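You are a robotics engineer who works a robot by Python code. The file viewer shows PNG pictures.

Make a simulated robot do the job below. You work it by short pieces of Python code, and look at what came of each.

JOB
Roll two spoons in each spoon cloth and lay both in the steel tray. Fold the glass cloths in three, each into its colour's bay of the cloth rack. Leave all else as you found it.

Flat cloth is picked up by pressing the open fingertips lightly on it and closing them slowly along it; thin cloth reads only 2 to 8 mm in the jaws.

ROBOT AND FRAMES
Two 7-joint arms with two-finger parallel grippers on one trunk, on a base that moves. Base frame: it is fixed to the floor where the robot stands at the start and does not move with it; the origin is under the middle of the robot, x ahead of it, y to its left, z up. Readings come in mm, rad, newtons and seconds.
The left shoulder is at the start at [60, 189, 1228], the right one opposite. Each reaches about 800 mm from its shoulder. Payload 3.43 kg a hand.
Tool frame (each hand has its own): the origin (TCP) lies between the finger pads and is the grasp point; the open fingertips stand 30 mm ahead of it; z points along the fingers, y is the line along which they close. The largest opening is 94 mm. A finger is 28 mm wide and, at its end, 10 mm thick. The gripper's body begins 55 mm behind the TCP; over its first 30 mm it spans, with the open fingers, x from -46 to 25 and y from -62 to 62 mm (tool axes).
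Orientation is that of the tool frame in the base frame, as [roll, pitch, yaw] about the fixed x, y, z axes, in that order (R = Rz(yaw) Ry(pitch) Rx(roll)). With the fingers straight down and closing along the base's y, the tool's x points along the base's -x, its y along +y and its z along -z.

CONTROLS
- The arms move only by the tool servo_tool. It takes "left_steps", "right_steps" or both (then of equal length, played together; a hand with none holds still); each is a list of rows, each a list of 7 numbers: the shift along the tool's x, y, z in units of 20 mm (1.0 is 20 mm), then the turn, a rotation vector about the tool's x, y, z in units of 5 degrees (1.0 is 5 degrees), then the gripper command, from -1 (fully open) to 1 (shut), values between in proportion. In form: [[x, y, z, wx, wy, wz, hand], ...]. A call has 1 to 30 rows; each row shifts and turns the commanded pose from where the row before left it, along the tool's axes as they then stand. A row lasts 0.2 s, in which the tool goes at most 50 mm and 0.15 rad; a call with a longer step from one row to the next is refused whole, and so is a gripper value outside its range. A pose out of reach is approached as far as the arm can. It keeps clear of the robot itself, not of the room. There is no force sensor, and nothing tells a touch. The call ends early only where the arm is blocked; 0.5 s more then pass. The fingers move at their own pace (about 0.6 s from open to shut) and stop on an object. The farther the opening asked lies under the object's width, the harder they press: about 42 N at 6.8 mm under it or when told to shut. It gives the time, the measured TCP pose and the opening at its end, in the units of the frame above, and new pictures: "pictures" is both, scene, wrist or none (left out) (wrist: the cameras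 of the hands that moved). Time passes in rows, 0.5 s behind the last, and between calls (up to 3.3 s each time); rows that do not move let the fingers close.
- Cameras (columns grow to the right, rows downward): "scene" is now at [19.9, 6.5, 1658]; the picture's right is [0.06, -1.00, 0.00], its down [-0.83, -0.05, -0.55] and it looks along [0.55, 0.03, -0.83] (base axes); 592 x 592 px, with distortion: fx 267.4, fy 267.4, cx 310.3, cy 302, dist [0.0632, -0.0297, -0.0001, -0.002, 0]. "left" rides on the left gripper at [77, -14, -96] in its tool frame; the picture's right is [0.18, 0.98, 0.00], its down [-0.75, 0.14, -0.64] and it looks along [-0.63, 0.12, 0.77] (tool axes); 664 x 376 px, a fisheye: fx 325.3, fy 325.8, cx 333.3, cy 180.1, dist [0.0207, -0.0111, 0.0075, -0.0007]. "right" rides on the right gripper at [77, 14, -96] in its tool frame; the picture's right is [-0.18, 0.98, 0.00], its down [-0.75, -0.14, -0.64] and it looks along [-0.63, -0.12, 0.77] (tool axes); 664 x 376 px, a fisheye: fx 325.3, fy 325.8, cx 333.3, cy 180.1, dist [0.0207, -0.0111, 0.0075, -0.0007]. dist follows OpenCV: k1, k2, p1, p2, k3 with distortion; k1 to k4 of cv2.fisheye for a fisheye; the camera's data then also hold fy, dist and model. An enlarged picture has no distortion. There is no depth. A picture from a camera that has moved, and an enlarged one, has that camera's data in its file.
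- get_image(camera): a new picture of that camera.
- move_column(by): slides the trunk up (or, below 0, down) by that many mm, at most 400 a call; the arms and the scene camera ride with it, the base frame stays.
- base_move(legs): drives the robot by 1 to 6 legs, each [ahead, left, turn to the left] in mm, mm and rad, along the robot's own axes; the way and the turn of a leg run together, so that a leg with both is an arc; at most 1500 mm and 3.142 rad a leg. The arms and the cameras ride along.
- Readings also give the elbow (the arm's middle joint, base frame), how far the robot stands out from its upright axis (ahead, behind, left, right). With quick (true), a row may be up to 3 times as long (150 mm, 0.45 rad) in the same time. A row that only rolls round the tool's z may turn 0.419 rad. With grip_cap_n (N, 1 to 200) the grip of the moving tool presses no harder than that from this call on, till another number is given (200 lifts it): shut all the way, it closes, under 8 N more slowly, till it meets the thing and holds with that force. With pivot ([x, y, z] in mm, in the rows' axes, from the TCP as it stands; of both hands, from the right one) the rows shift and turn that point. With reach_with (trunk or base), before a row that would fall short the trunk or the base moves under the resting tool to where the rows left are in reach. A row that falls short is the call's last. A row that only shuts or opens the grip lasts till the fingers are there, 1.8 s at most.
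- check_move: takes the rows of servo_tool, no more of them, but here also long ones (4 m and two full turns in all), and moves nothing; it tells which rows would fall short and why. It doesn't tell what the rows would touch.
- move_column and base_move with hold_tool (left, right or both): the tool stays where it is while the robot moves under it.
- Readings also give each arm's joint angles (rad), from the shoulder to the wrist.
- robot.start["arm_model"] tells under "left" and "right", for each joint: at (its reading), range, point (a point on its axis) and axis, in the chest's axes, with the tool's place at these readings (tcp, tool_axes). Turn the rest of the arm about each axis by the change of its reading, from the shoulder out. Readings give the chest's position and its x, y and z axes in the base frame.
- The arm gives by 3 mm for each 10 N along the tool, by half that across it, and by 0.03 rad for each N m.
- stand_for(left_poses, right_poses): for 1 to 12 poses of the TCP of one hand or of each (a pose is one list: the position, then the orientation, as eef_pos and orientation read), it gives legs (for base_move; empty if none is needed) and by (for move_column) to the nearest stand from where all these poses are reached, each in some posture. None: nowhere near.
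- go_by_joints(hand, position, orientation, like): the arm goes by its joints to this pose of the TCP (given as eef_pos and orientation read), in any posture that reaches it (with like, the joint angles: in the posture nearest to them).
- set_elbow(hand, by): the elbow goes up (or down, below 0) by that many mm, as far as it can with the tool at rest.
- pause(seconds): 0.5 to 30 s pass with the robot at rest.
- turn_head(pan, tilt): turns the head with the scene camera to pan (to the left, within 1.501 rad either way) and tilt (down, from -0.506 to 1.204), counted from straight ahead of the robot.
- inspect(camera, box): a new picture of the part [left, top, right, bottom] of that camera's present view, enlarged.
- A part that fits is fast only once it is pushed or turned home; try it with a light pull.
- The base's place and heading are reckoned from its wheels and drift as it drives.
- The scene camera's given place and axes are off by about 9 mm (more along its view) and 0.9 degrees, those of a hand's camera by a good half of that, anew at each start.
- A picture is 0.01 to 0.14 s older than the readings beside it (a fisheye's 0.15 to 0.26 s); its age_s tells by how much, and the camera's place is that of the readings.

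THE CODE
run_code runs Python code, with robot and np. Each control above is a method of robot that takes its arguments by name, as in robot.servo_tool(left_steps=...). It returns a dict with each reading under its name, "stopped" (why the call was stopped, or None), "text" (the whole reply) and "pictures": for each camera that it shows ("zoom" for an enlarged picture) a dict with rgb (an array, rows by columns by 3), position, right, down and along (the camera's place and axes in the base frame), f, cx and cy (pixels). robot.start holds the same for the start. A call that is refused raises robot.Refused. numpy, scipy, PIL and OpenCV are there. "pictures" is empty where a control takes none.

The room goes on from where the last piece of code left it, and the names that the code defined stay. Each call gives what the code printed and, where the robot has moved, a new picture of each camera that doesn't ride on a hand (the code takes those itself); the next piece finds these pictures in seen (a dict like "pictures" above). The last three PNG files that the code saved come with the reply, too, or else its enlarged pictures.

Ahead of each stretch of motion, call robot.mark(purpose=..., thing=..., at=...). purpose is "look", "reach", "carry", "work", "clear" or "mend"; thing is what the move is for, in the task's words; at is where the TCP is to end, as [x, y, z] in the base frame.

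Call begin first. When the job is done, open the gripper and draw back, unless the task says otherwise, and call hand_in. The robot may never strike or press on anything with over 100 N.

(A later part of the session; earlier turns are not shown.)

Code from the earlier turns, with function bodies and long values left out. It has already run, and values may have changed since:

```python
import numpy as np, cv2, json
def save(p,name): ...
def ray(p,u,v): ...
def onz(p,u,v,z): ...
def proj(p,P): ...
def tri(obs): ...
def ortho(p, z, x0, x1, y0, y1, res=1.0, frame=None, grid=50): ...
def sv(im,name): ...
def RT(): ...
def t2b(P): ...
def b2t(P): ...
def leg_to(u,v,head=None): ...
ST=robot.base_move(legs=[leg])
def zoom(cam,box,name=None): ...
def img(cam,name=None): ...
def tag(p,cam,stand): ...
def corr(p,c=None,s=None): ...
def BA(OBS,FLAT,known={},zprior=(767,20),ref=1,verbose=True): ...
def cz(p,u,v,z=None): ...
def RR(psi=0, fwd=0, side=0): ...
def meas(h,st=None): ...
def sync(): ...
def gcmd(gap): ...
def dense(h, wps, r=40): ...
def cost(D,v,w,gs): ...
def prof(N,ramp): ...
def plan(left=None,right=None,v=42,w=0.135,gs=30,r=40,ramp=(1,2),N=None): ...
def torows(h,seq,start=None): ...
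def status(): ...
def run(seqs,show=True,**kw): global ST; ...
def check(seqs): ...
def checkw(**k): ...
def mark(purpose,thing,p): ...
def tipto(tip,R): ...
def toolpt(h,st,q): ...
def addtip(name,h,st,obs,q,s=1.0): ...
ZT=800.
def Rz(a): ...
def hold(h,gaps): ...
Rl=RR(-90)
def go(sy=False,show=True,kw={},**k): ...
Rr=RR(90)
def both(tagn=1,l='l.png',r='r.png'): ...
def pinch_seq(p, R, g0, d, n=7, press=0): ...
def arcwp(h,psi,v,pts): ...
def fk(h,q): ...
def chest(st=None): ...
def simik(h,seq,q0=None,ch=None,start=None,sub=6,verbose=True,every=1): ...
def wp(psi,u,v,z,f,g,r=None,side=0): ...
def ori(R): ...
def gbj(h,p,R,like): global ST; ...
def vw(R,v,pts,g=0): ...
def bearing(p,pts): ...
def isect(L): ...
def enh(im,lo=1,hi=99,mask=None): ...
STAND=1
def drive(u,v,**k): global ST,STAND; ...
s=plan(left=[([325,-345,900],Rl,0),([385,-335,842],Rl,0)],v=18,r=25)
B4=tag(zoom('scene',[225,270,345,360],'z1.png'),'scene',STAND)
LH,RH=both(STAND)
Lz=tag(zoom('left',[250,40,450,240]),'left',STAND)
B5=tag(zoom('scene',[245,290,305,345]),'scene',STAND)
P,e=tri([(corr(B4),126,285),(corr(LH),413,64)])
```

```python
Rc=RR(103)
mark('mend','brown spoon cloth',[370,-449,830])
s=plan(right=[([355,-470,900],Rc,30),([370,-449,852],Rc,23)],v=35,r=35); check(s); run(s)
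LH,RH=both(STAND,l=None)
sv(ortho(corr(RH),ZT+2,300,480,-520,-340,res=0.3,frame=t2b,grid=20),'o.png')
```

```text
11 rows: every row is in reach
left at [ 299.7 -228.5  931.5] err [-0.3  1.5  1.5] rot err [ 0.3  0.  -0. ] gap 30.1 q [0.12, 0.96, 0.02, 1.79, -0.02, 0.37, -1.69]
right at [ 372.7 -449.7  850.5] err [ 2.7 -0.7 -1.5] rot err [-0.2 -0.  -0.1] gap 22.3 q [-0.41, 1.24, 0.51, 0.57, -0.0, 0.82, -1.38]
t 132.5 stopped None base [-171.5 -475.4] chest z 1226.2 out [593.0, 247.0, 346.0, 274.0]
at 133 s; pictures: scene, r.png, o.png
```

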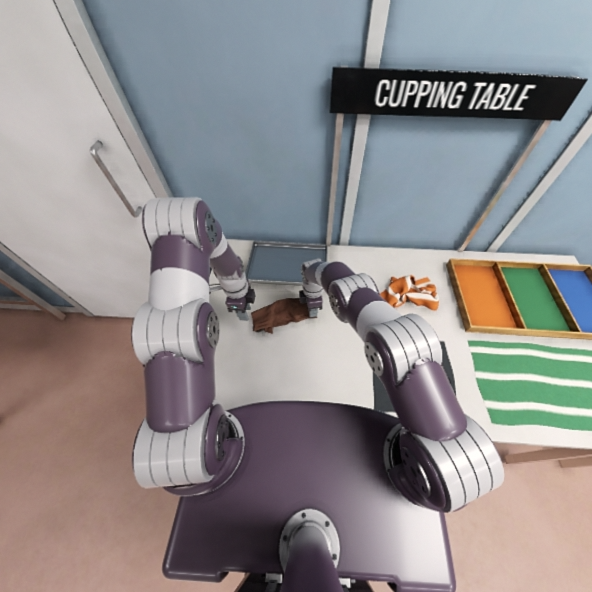

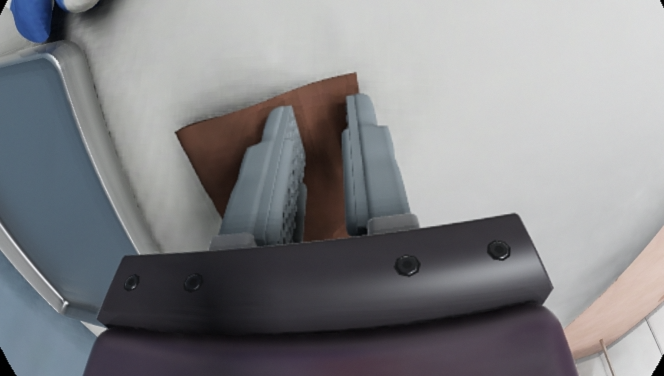

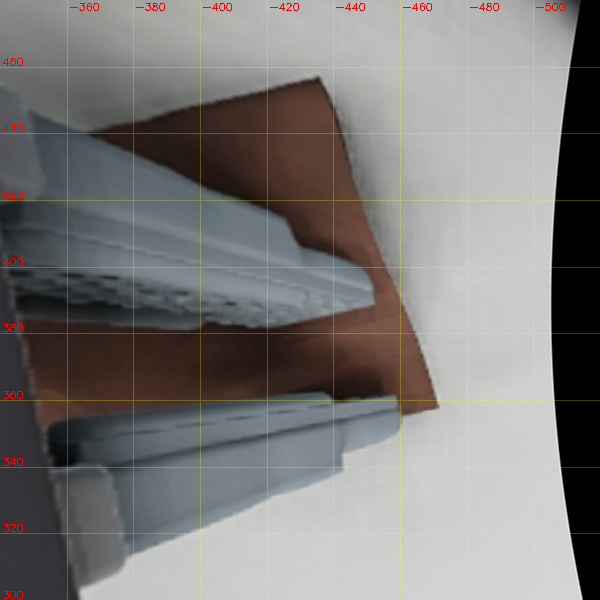

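```python
def press_pinch(spec,g0,n=5,v=9):
    # spec: {hand:(p,R,d)}
    s=plan(**{h:[(np.array(p,float)+[0,0,8],R,g0),(p,R,g0)] for h,(p,R,d) in spec.items()},v=v,r=5,ramp=(0,1))
    for h,(p,R,d) in spec.items(): s[h]+=[(np.array(p,float),R,g0)]+pinch_seq(p,R,g0,d,n=n)
    return run(s)
ok=press_pinch({'right':([368,-449,830.8],Rc,[0,0,0])},23)
if ok and ST['right_finger_gap']>1.0:
    go(right=[([350,-457,862],Rc,0),([190,-535,858],RR(95),0)],v=25,r=25)
B4=tag(zoom('scene',[225,270,365,390],'z1.png'),'scene',STAND)
LH,RH=both(STAND)
```

```text
left at [ 299.5 -228.6  931.6] err [-0.5  1.4  1.6] rot err [ 0.3  0.  -0. ] gap 30.1 q [0.12, 0.96, 0.02, 1.79, -0.02, 0.37, -1.69]
right at [ 371.3 -448.9  831.7] err [3.3 0.1 0.9] rot err [-0.2 -0.1 -0.1] gap 2.1 q [-0.41, 1.31, 0.48, 0.53, -0.0, 0.81, -1.37]
t 135.6 stopped None base [-171.5 -475.4] chest z 1226.2 out [592.0, 247.0, 346.0, 274.0]
left at [ 299.7 -228.9  931.5] err [-0.3  1.1  1.5] rot err [ 0.3  0.  -0. ] gap 30.1 q [0.12, 0.96, 0.03, 1.78, -0.02, 0.37, -1.69]
right at [ 192.1 -536.9  857.3] err [ 2.1 -1.9 -0.7] rot err [0.  0.1 0.3] gap 2.1 q [-0.39, 0.48, 1.19, 1.25, 0.0, 0.22, -1.26]
t 138.0 stopped None base [-171.5 -475.4] chest z 1226.1 out [519.0, 247.0, 345.0, 274.0]
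at 138 s; pictures: scene, z1.png, l.png, r.png
```

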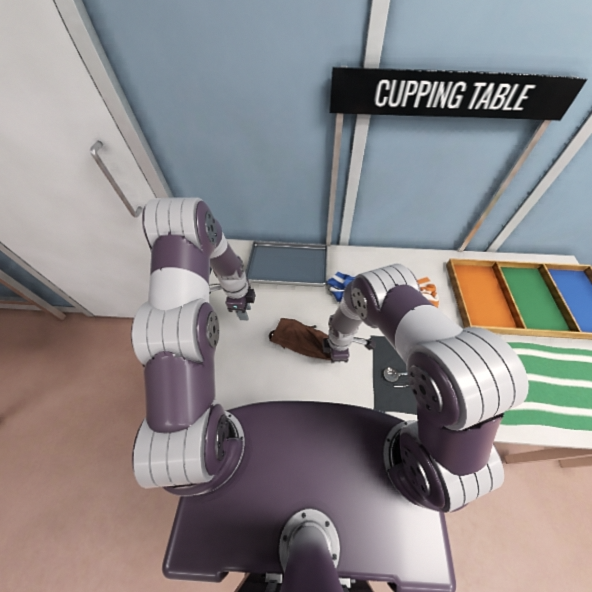

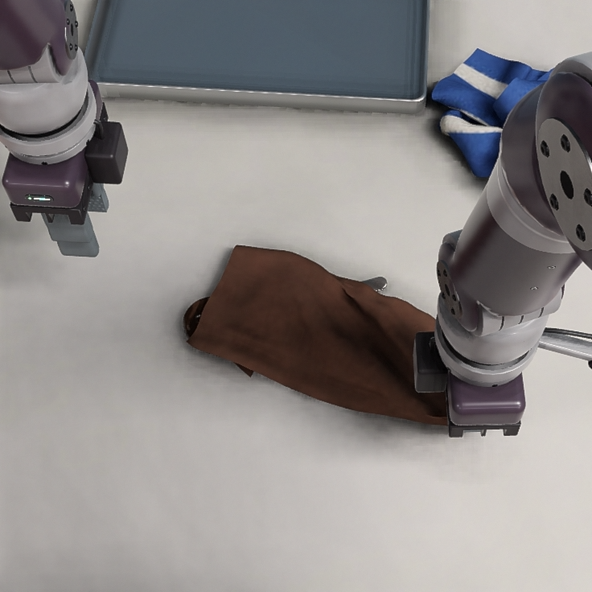

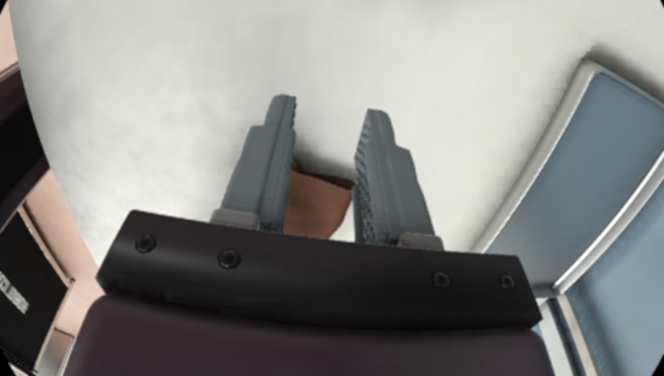

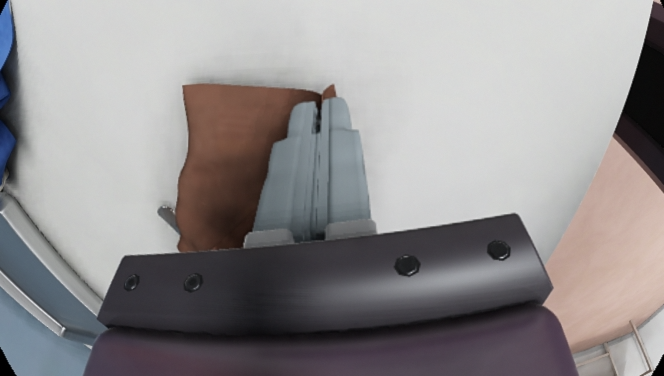

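```python
B5=tag(zoom('scene',[262,305,342,365]),'scene',STAND); sv(cv2.resize(enh(B5['rgb'])[100:500],None,fx=2,fy=2,interpolation=cv2.INTER_CUBIC),'z1.png')
Rz_=tag(zoom('right',[140,160,260,280]),'right',STAND); sv(enh(Rz_['rgb']),'rz.png')
P,e=tri([(corr(B4),385,281),(corr(RH),161,208)]); print('tip',b2t(P),e)
sv(ortho(corr(B4),ZT+5,140,380,-580,-260,res=0.33,frame=t2b,grid=20),'o.png')
```

```text
tip [ 322.7 -468.5  802. ] [1.5, 1.5]
at 138 s; pictures: z1.png, rz.png, o.png
```

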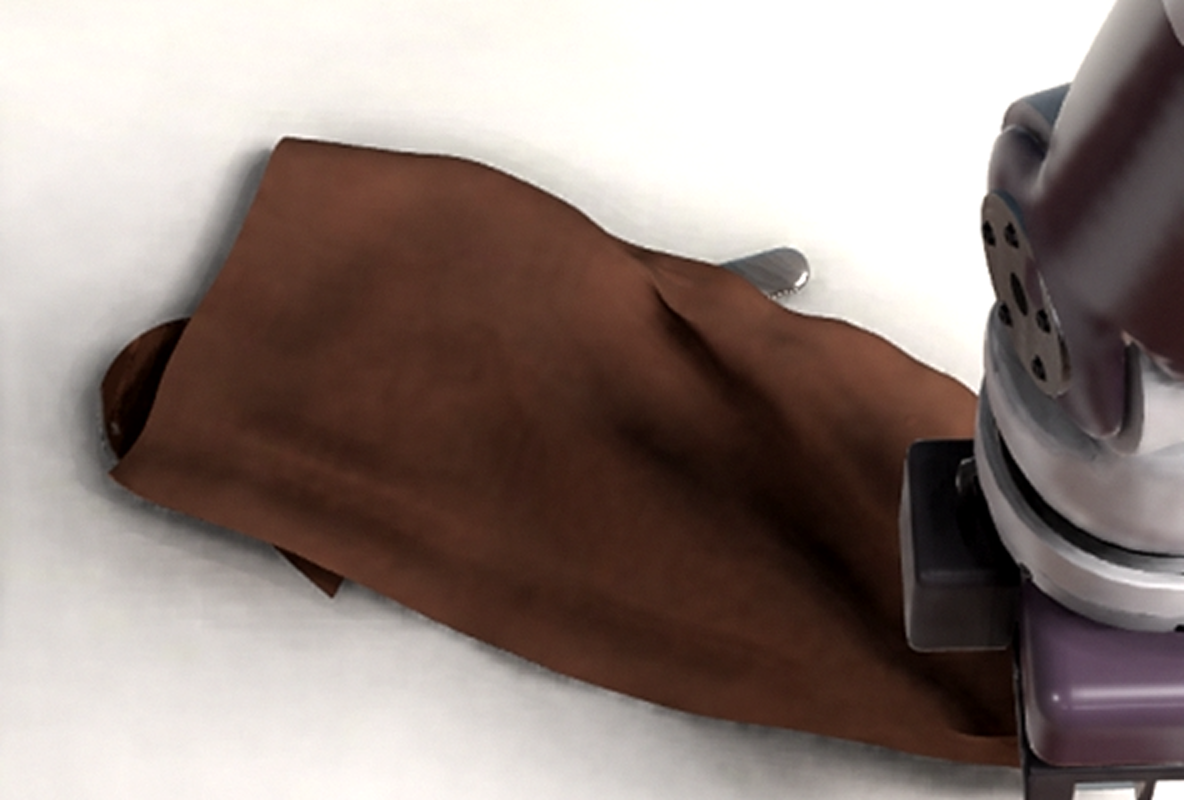

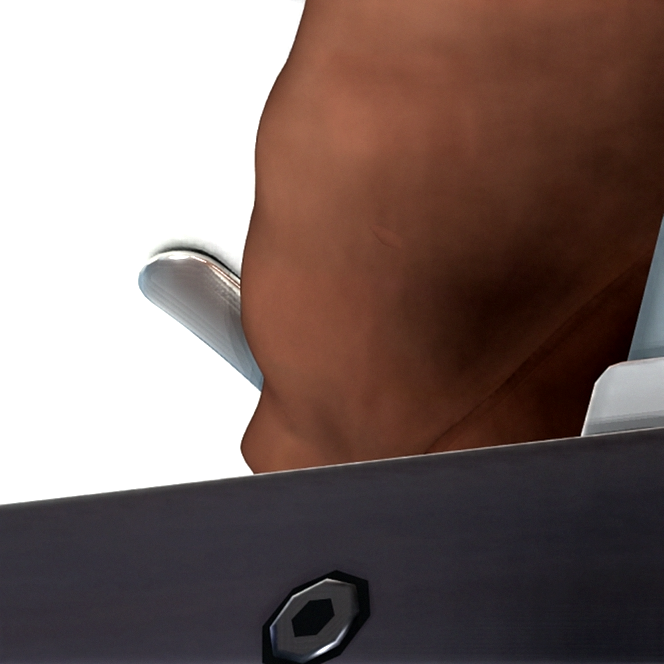

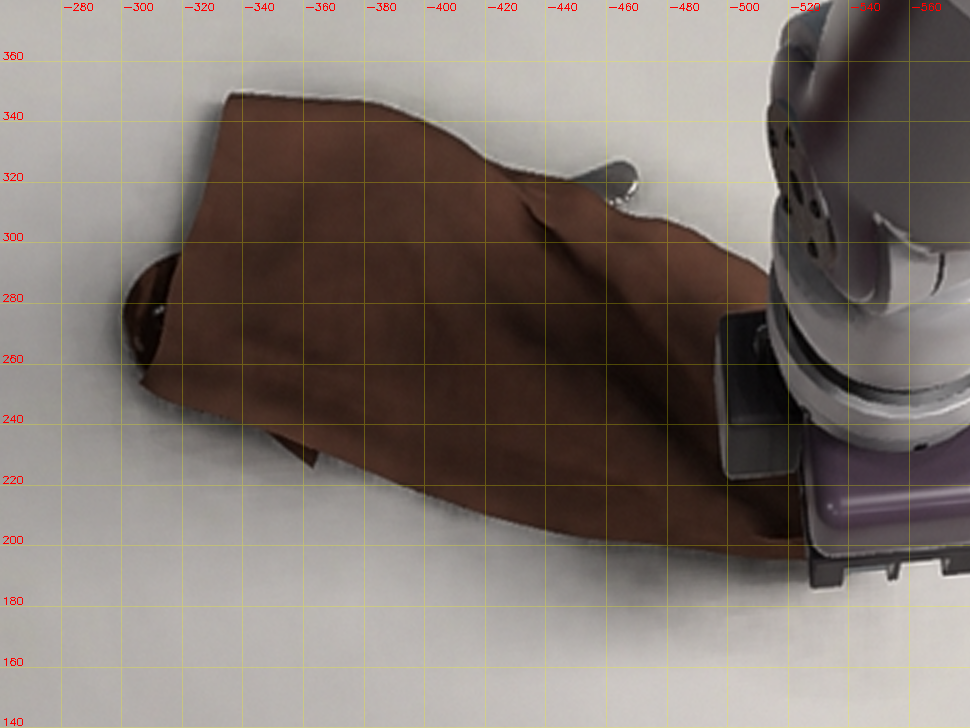

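```python
s=plan(right=[([225,-515,920],RR(95),0),([290,-500,1010],RR(95),0)],v=20,r=40); simik('right',s['right'],every=4); run(s)
B4=tag(zoom('scene',[225,260,365,390],'z1.png'),'scene',STAND)
LH,RH=both(STAND)
```

```text
r 0 [195.0, -532.0, 866.0] [-0.4, 0.46, 1.18, 1.25, -0.0, 0.25, -1.25] 
r 4 [234.0, -514.0, 931.0] [-0.41, 0.37, 1.06, 1.25, -0.0, 0.46, -1.24] 
r 8 [279.0, -503.0, 994.0] [-0.39, 0.37, 0.91, 1.18, -0.0, 0.68, -1.26] 
r 10 [290.0, -500.0, 1010.0] [-0.38, 0.38, 0.87, 1.15, -0.0, 0.74, -1.27] 
left at [ 299.7 -228.8  931.5] err [-0.3  1.2  1.5] rot err [ 0.3  0.  -0. ] gap 30.1 q [0.12, 0.96, 0.03, 1.78, -0.02, 0.37, -1.69]
right at [ 289.7 -501.7 1008.9] err [-0.3 -1.7 -1.1] rot err [ 0.   0.1 -0.3] gap 2.1 q [-0.38, 0.38, 0.86, 1.17, 0.0, 0.73, -1.27]
t 140.5 stopped None base [-171.5 -475.4] chest z 1226.1 out [519.0, 247.0, 345.0, 273.0]
at 141 s; pictures: scene, z1.png, l.png, r.png
```

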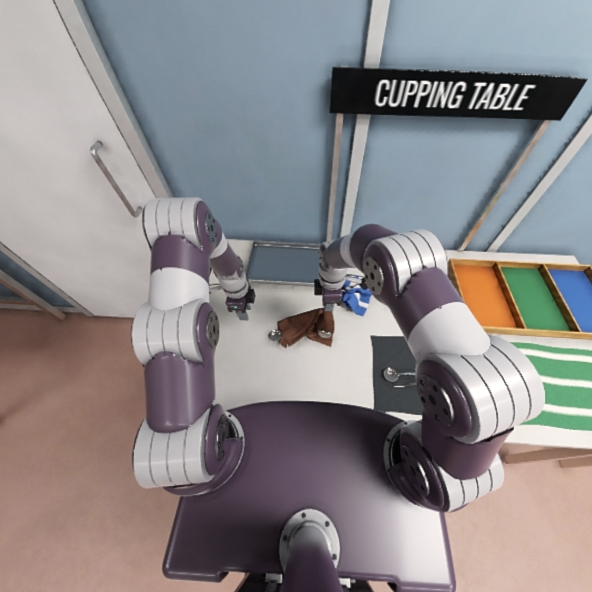

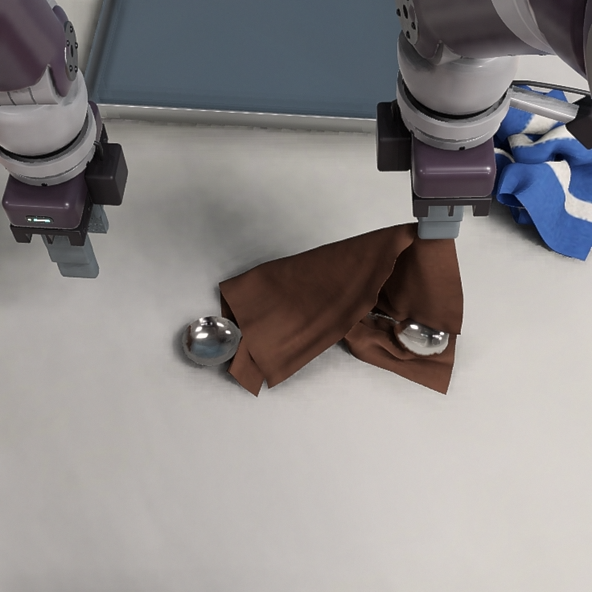

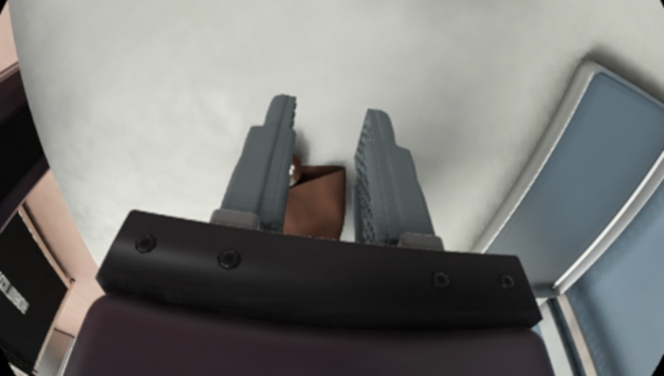

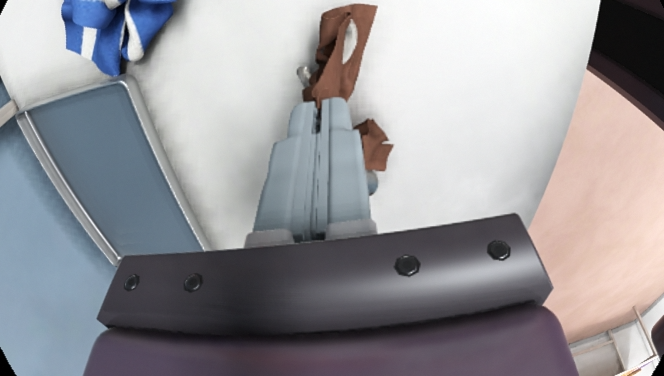

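```python
B5=tag(zoom('scene',[262,295,342,355]),'scene',STAND); sv(cv2.resize(enh(B5['rgb'])[100:540],None,fx=2,fy=2,interpolation=cv2.INTER_CUBIC),'z1.png')
Rz_=tag(zoom('right',[260,0,460,200]),'right',STAND); sv(enh(Rz_['rgb']),'rz.png')
sv(ortho(corr(B4),ZT+3,180,400,-560,-280,res=0.33,frame=t2b,grid=20),'o.png')
```

```text
at 141 s; pictures: z1.png, rz.png, o.png
```

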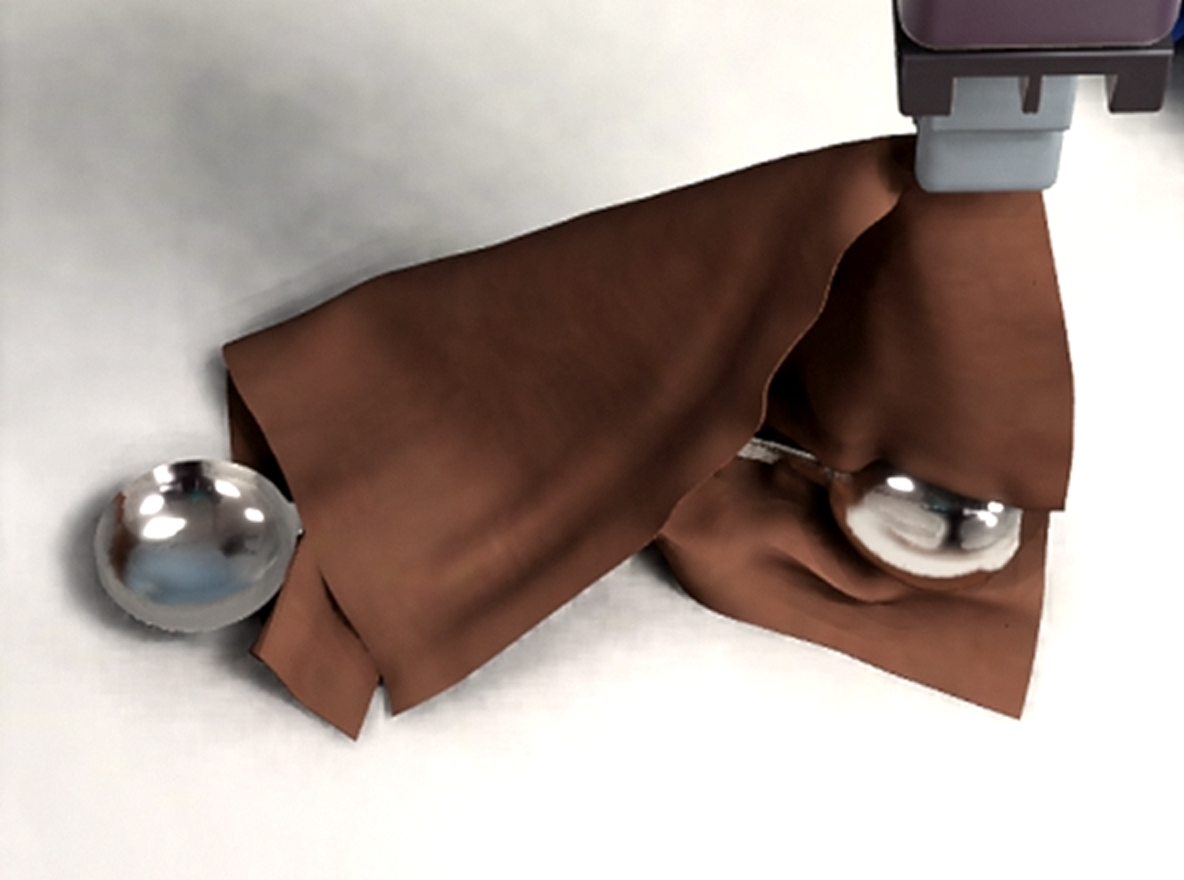

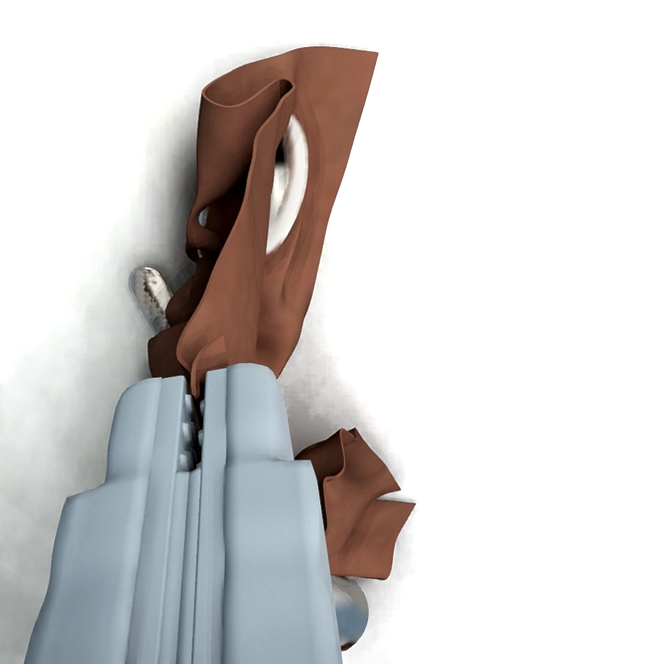

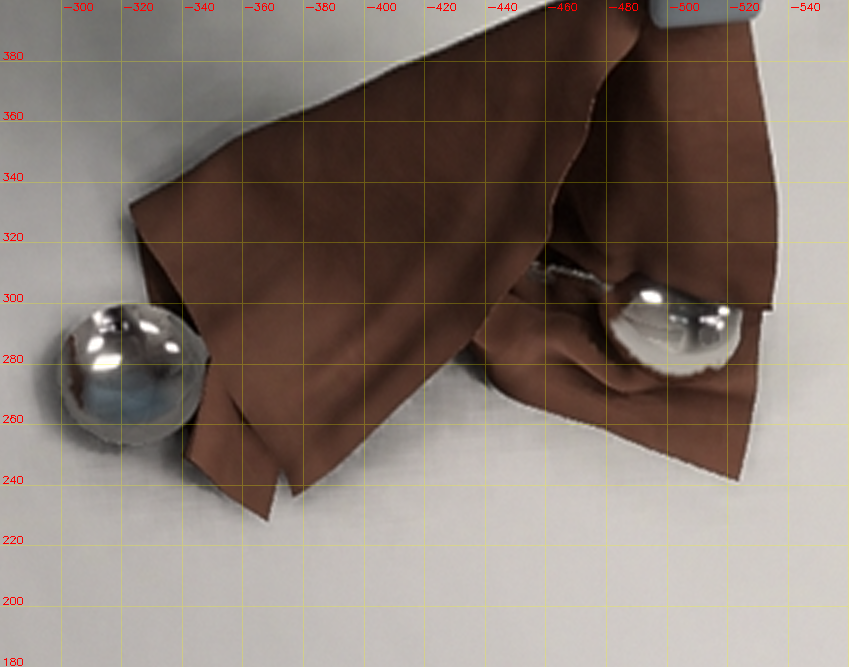

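```python
s=plan(right=[([165,-600,955],RR(100),0)],v=22); run(s)
B4=tag(zoom('scene',[250,300,350,400],'z1.png'),'scene',STAND)
LH,RH=both(STAND,l=None)
sv(ortho(corr(B4),ZT+3,140,380,-560,-280,res=0.33,frame=t2b,grid=20),'o.png')
```

```text
left at [ 299.7 -229.1  931.5] err [-0.3  0.9  1.5] rot err [ 0.3  0.  -0. ] gap 30.1 q [0.12, 0.97, 0.01, 1.79, -0.02, 0.37, -1.69]
right at [ 166.3 -602.3  954.2] err [ 1.3 -2.3 -0.8] rot err [-0.2  0.1 -0.3] gap 2.1 q [-0.21, 0.01, 1.22, 1.6, -0.01, 0.31, -1.51]
t 143.6 stopped None base [-171.5 -475.4] chest z 1226.0 out [519.0, 247.0, 345.0, 266.0]
at 144 s; pictures: scene, z1.png, r.png, o.png
```

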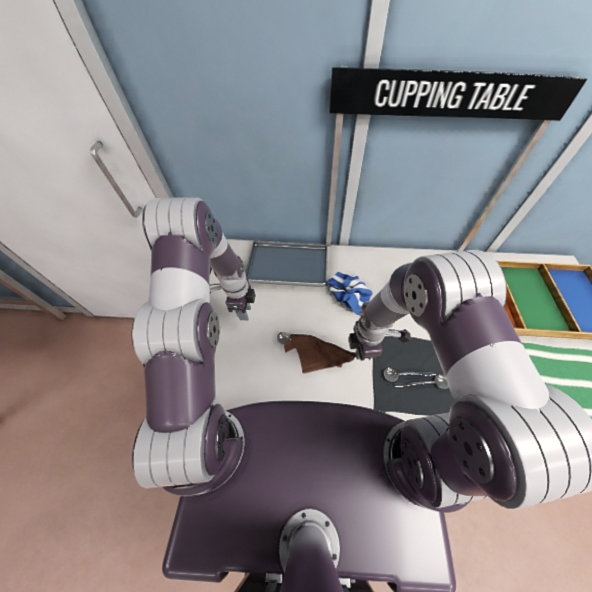

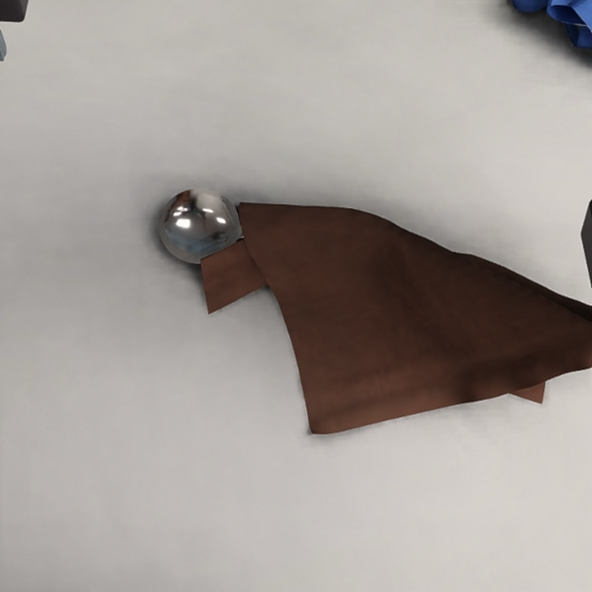

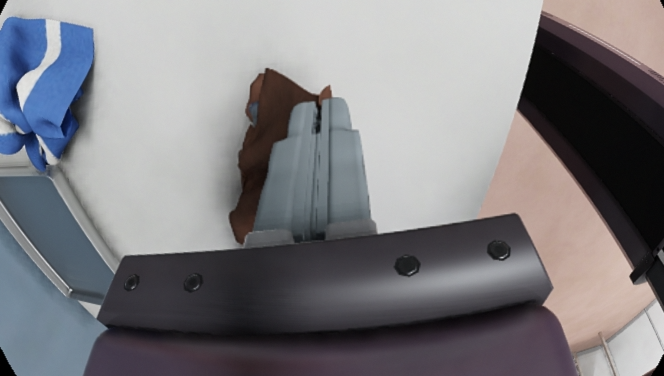

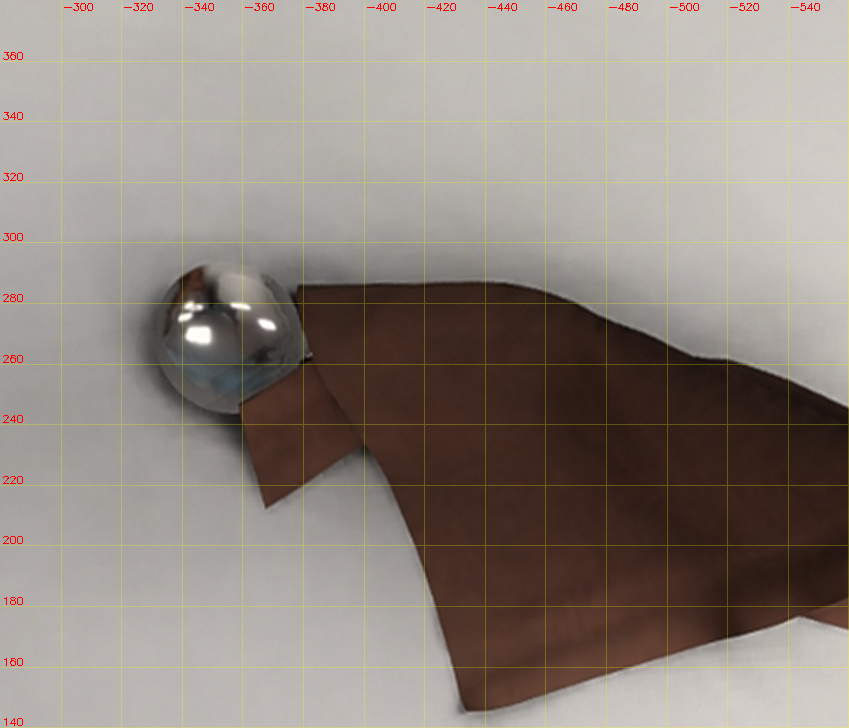

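```python
Rc2=RR(-84)
mark('mend','brown spoon cloth',[163,-446,830])
s=plan(left=[([175,-415,905],Rc2,26),([163,-445,858],Rc2,23)],v=35,r=35); simik('left',s['left'],every=3); check(s); run(s)
LH,RH=both(STAND,r=None)
sv(ortho(corr(LH),ZT+2,100,280,-540,-360,res=0.3,frame=t2b,grid=20),'o.png')
```

```text
l 0 [291.0, -243.0, 928.0] [0.1, 0.95, 0.03, 1.83, 0.0, 0.33, -1.67] 
l 3 [236.0, -324.0, 917.0] [-0.12, 0.88, 0.11, 2.01, 0.0, 0.14, -1.41] 
l 6 [183.0, -404.0, 903.0] [-0.39, 0.88, 0.16, 2.09, 0.03, 0.01, -1.11] 
l 9 [163.0, -445.0, 858.0] [-0.54, 0.83, 0.52, 1.78, 0.16, 0.0, -1.1] 
10 rows: every row is in reach
left at [ 163.1 -445.5  857.3] err [ 0.1 -0.5 -0.7] rot err [ 0.2  0.1 -0.1] gap 22.9 q [-0.54, 0.87, 0.47, 1.82, 0.09, -0.01, -1.03]
right at [ 166.4 -602.6  954.5] err [ 1.4 -2.6 -0.5] rot err [-0.2  0.  -0.2] gap 2.1 q [-0.22, 0.01, 1.22, 1.6, -0.01, 0.31, -1.51]
t 146.6 stopped None base [-171.5 -475.5] chest z 1226.1 out [396.0, 247.0, 278.0, 267.0]
at 147 s; pictures: scene, l.png, o.png
```

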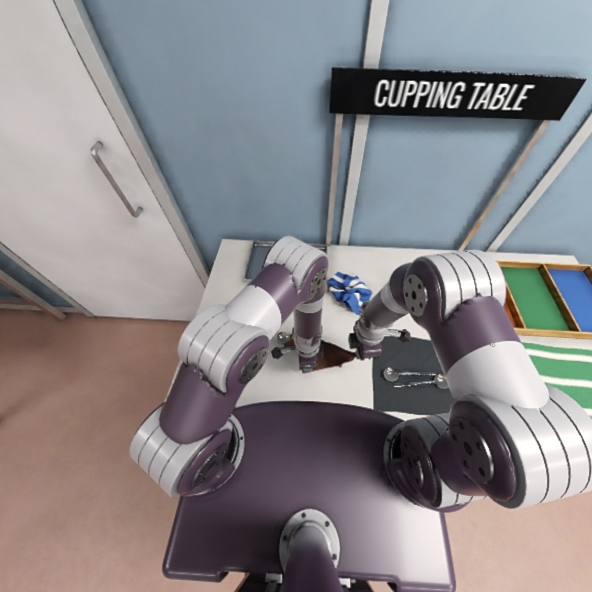

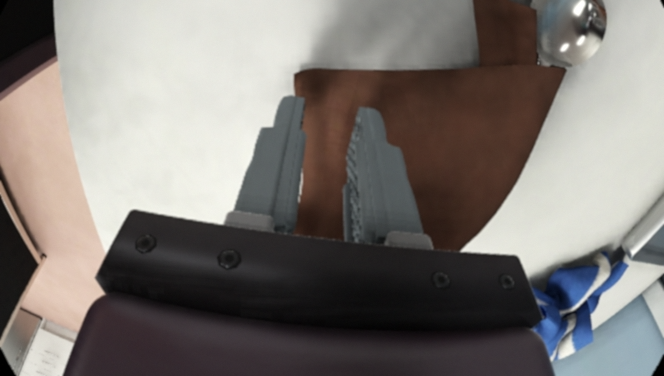

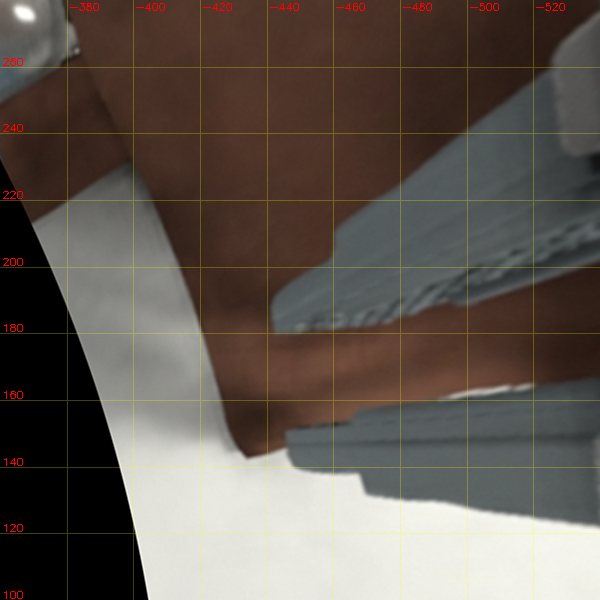

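```python
ok=press_pinch({'left':([164,-445,830.2],Rc2,[0,0,0])},23)
if ok and ST['left_finger_gap']>1.0:
    s=plan(left=[([190,-410,905],Rl,0),([390,-262,985],Rl,0)],right=[([200,-590,965],RR(95),0),([390,-484,985],Rr,0)],v=26,r=50)
    simik('left',s['left'],every=4);simik('right',s['right'],every=4)
    print([round(float(np.linalg.norm(a[0]-b[0]))) for a,b in zip(s['left'],s['right'])])
    if 'every row' in check(s)['text']: run(s)
B4=tag(zoom('scene',[225,250,365,390],'z1.png'),'scene',STAND)
LH,RH=both(STAND)
```

```text
left at [ 164.7 -444.5  831.9] err [0.7 0.5 1.7] rot err [ 0.3  0.2 -0.2] gap 1.8 q [-0.54, 0.97, 0.44, 1.77, 0.11, -0.03, -1.05]
right at [ 166.4 -602.6  954.5] err [ 1.4 -2.6 -0.5] rot err [-0.2  0.  -0.2] gap 2.1 q [-0.22, 0.01, 1.22, 1.6, -0.01, 0.31, -1.51]
t 150.0 stopped None base [-171.5 -475.4] chest z 1226.1 out [402.0, 247.0, 278.0, 267.0]
l 0 [168.0, -440.0, 841.0] [-0.52, 0.9, 0.51, 1.75, -0.08, -0.02, -0.9] 
l 4 [215.0, -392.0, 914.0] [-0.32, 1.07, -0.25, 2.21, 0.01, 0.1, -1.27] 
l 8 [293.0, -334.0, 946.0] [-0.13, 1.09, -0.33, 2.01, 0.0, 0.37, -1.45] 
l 12 [371.0, -276.0, 977.0] [0.01, 1.19, -0.41, 1.68, 0.0, 0.67, -1.59] 
l 14 [390.0, -262.0, 985.0] [0.04, 1.24, -0.42, 1.57, 0.0, 0.76, -1.62] 
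r 0 [174.0, -597.0, 957.0] [-0.22, 0.03, 1.2, 1.58, -0.0, 0.34, -1.49] 
r 4 [242.0, -567.0, 969.0] [-0.26, 0.22, 1.06, 1.34, -0.0, 0.52, -1.37] 
r 8 [308.0, -530.0, 976.0] [-0.3, 0.47, 0.9, 1.08, -0.0, 0.7, -1.3] 
r 12 [374.0, -493.0, 983.0] [-0.33, 0.78, 0.66, 0.79, -0.0, 0.91, -1.24] 
r 14 [390.0, -484.0, 985.0] [-0.34, 0.92, 0.43, 0.85, -0.0, 0.94, -1.22] 
[196, 190, 186, 185, 186, 188, 191, 195, 199, 203, 207, 212, 217, 220, 222]
15 rows: every row is in reach
left at [ 388.1 -261.7  984.4] err [-1.9  0.3 -0.6] rot err [-0.1 -0.   0.1] gap 1.8 q [0.04, 0.95, 0.14, 1.3, 0.0, 0.75, -1.62]
right at [ 391.5 -484.4  983.4] err [ 1.5 -0.4 -1.6] rot err [ 0.3 -0.   0.2] gap 2.1 q [-0.33, 0.91, 0.47, 0.83, 0.01, 0.93, -1.24]
t 153.5 stopped None base [-171.5 -475.4] chest z 1227.9 out [610.0, 247.0, 313.0, 272.0]
at 154 s; pictures: scene, z1.png, l.png, r.png
```

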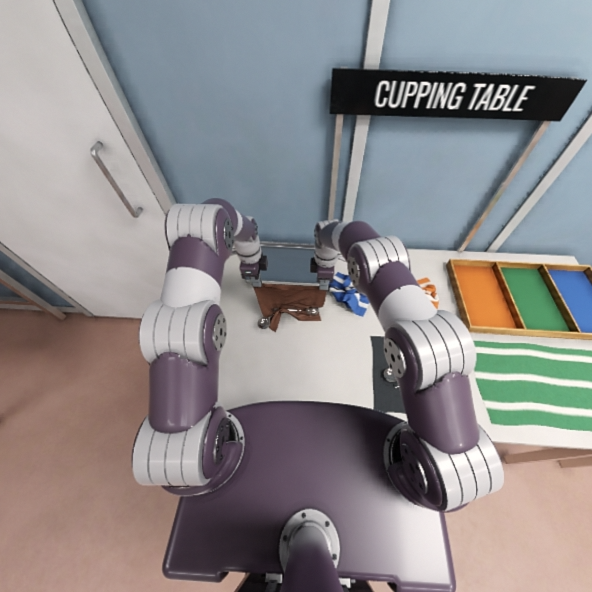

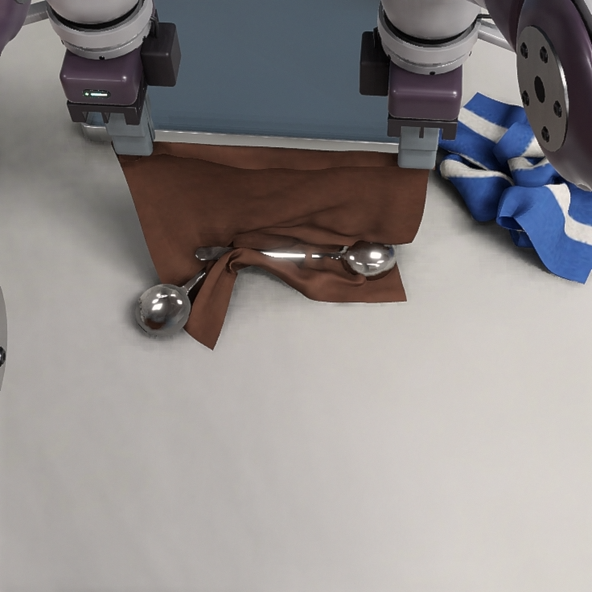

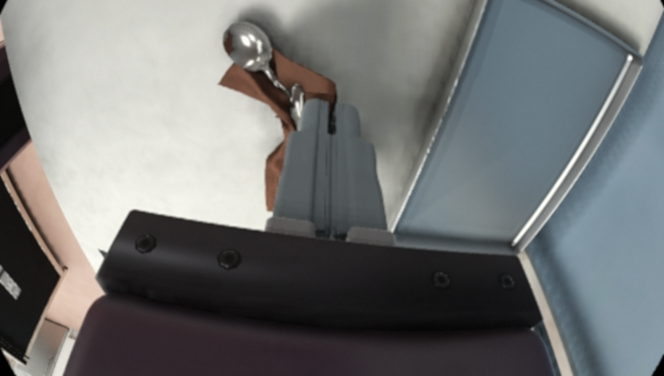

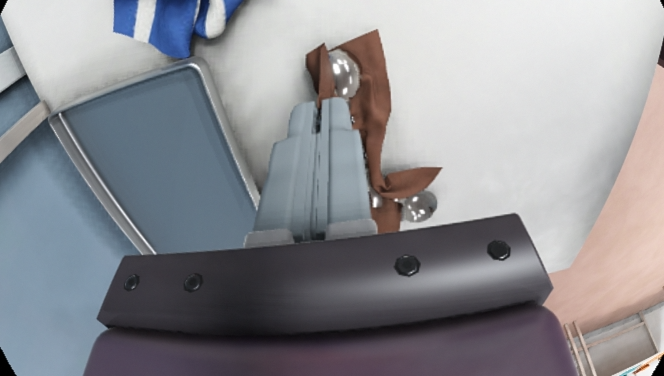

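```python
B5=tag(zoom('scene',[252,295,312,340]),'scene',STAND); sv(cv2.resize(enh(B5['rgb'])[60:540],None,fx=2,fy=2,interpolation=cv2.INTER_CUBIC),'z1.png')
Lz=tag(zoom('left',[210,10,350,150]),'left',STAND); sv(enh(Lz['rgb']),'lz.png')
Rz_=tag(zoom('right',[340,130,460,250]),'right',STAND); sv(enh(Rz_['rgb']),'rz.png')
```

```text
at 154 s; pictures: z1.png, lz.png, rz.png
```

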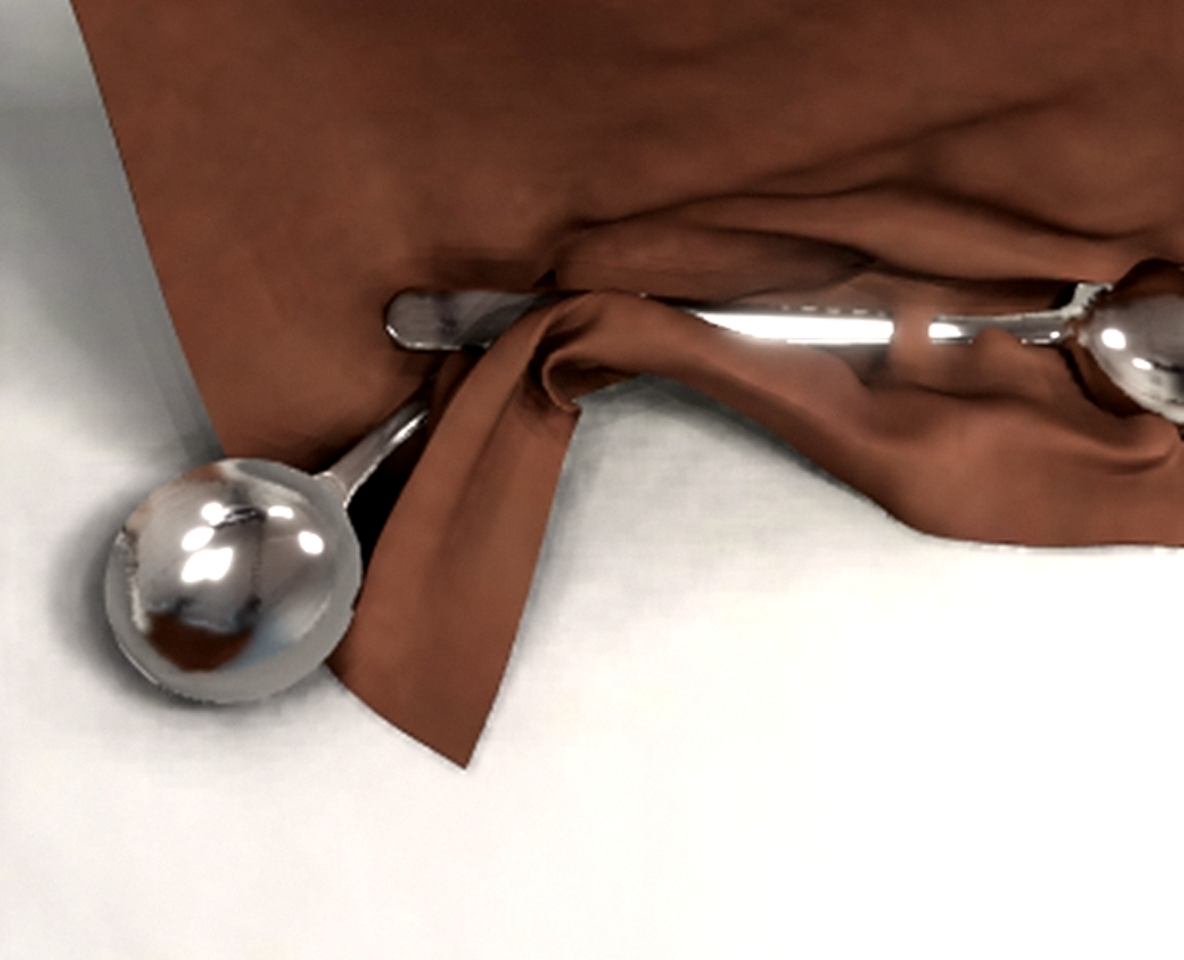

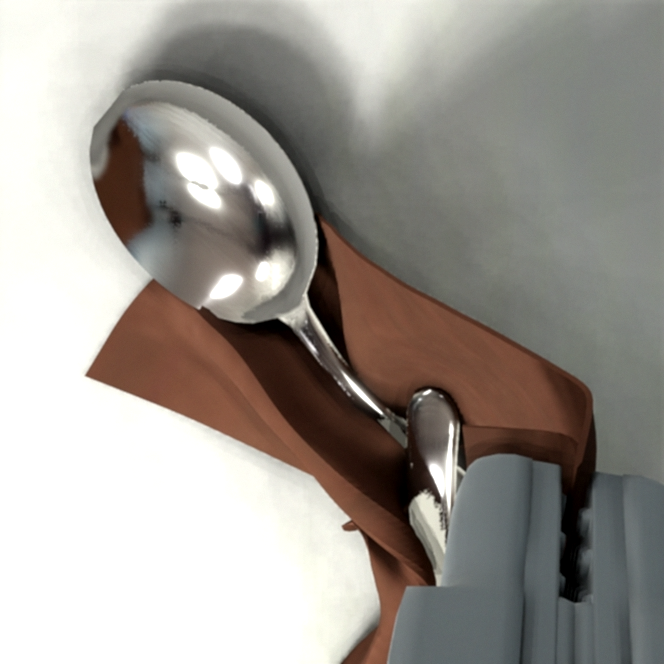

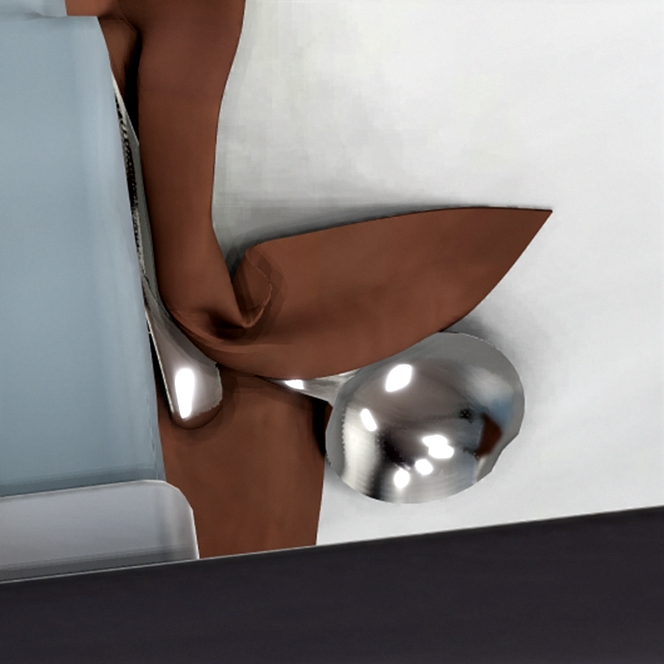

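```python
s=plan(left=[wp(-90,390,-262,1030,18,0)],right=[wp(90,390,-484,1030,18,0)],v=12)
simik('left',s['left'],every=9);simik('right',s['right'],every=9)
if 'every row' in check(s)['text']: run(s)
B4=tag(zoom('scene',[240,265,340,350],'z1.png'),'scene',STAND)
LH,RH=both(STAND)
```

```text
l 0 [389.0, -262.0, 991.0] [0.04, 0.92, 0.14, 1.32, 0.0, 0.73, -1.62] 
l 7 [381.0, -262.0, 1059.0] [0.05, 0.59, 0.23, 1.64, 0.05, 0.37, -1.67] 
r 0 [389.0, -484.0, 991.0] [-0.34, 0.87, 0.49, 0.86, -0.01, 0.9, -1.21] 
r 7 [381.0, -484.0, 1059.0] [-0.39, 0.47, 0.68, 1.13, -0.22, 0.58, -1.0] 
8 rows: every row is in reach
left at [ 382.1 -261.5 1059.3] err [1.4 0.5 0.8] rot err [ 0.1 -0.1 -0.4] gap 1.8 q [0.05, 0.59, 0.24, 1.63, 0.05, 0.36, -1.67]
right at [ 382.3 -484.  1057.7] err [ 1.6  0.  -0.8] rot err [ 0.3 -0.1  0.1] gap 2.1 q [-0.39, 0.47, 0.67, 1.14, -0.22, 0.57, -1.01]
t 155.6 stopped None base [-171.5 -475.4] chest z 1229.0 out [580.0, 247.0, 313.0, 274.0]
at 156 s; pictures: scene, z1.png, l.png, r.png
```

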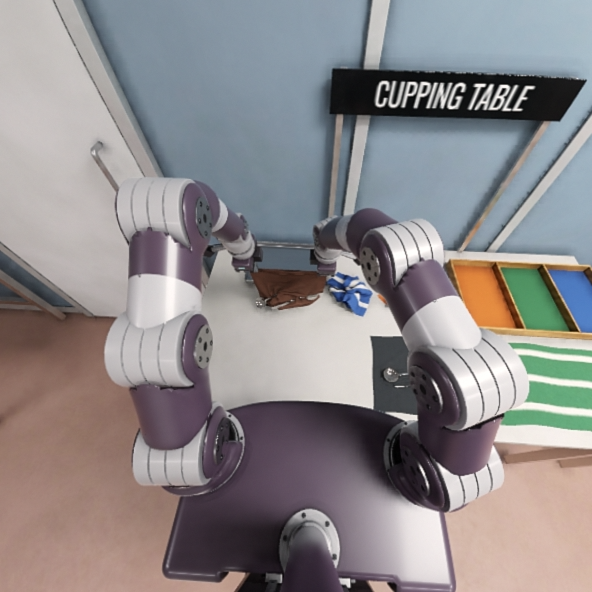

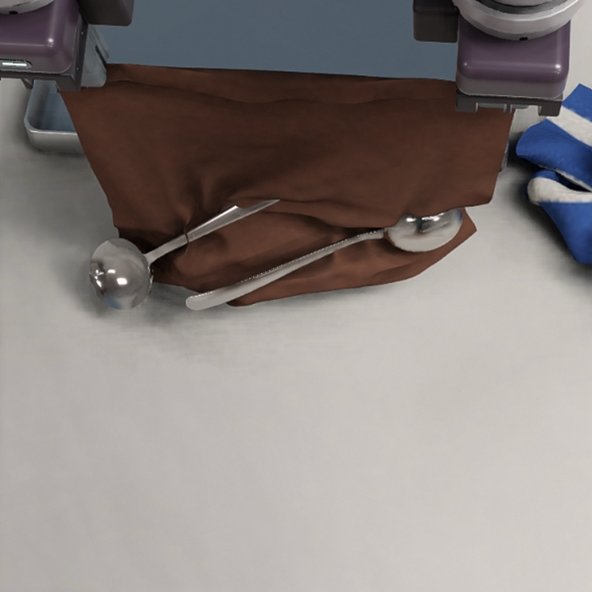

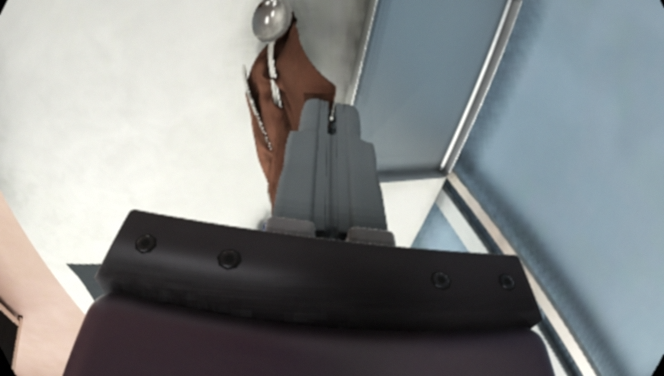

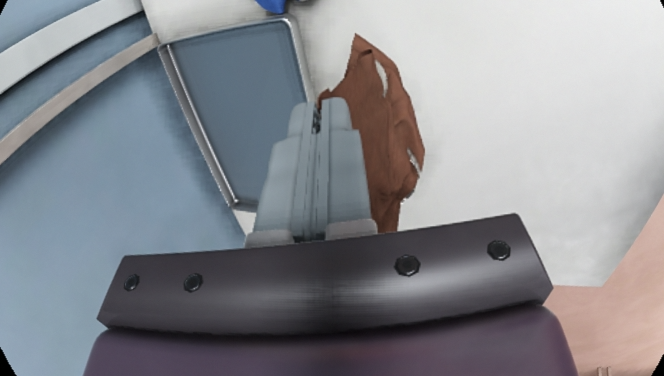

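```python
B5=tag(zoom('scene',[250,275,330,325]),'scene',STAND); sv(cv2.resize(enh(B5['rgb'])[120:480],None,fx=2,fy=2,interpolation=cv2.INTER_CUBIC),'z1.png')
Lz=tag(zoom('left',[200,0,360,160]),'left',STAND); sv(enh(Lz['rgb']),'lz.png')
Rz_=tag(zoom('right',[290,20,490,240]),'right',STAND); sv(enh(Rz_['rgb']),'rz.png')
P,e=tri([(corr(B4),121,273),(corr(LH),271,19)]); print('B bowl',b2t(P),e)
P,e=tri([(corr(B4),187,304),(corr(LH),246,66)]); print('A tip',b2t(P),e)
```

```text
B bowl [ 390.6 -257.9  835.2] [2.9, 2.9]
A tip [ 368.3 -304.4  841.2] [4.1, 4.1]
at 159 s; pictures: z1.png, lz.png, rz.png
```

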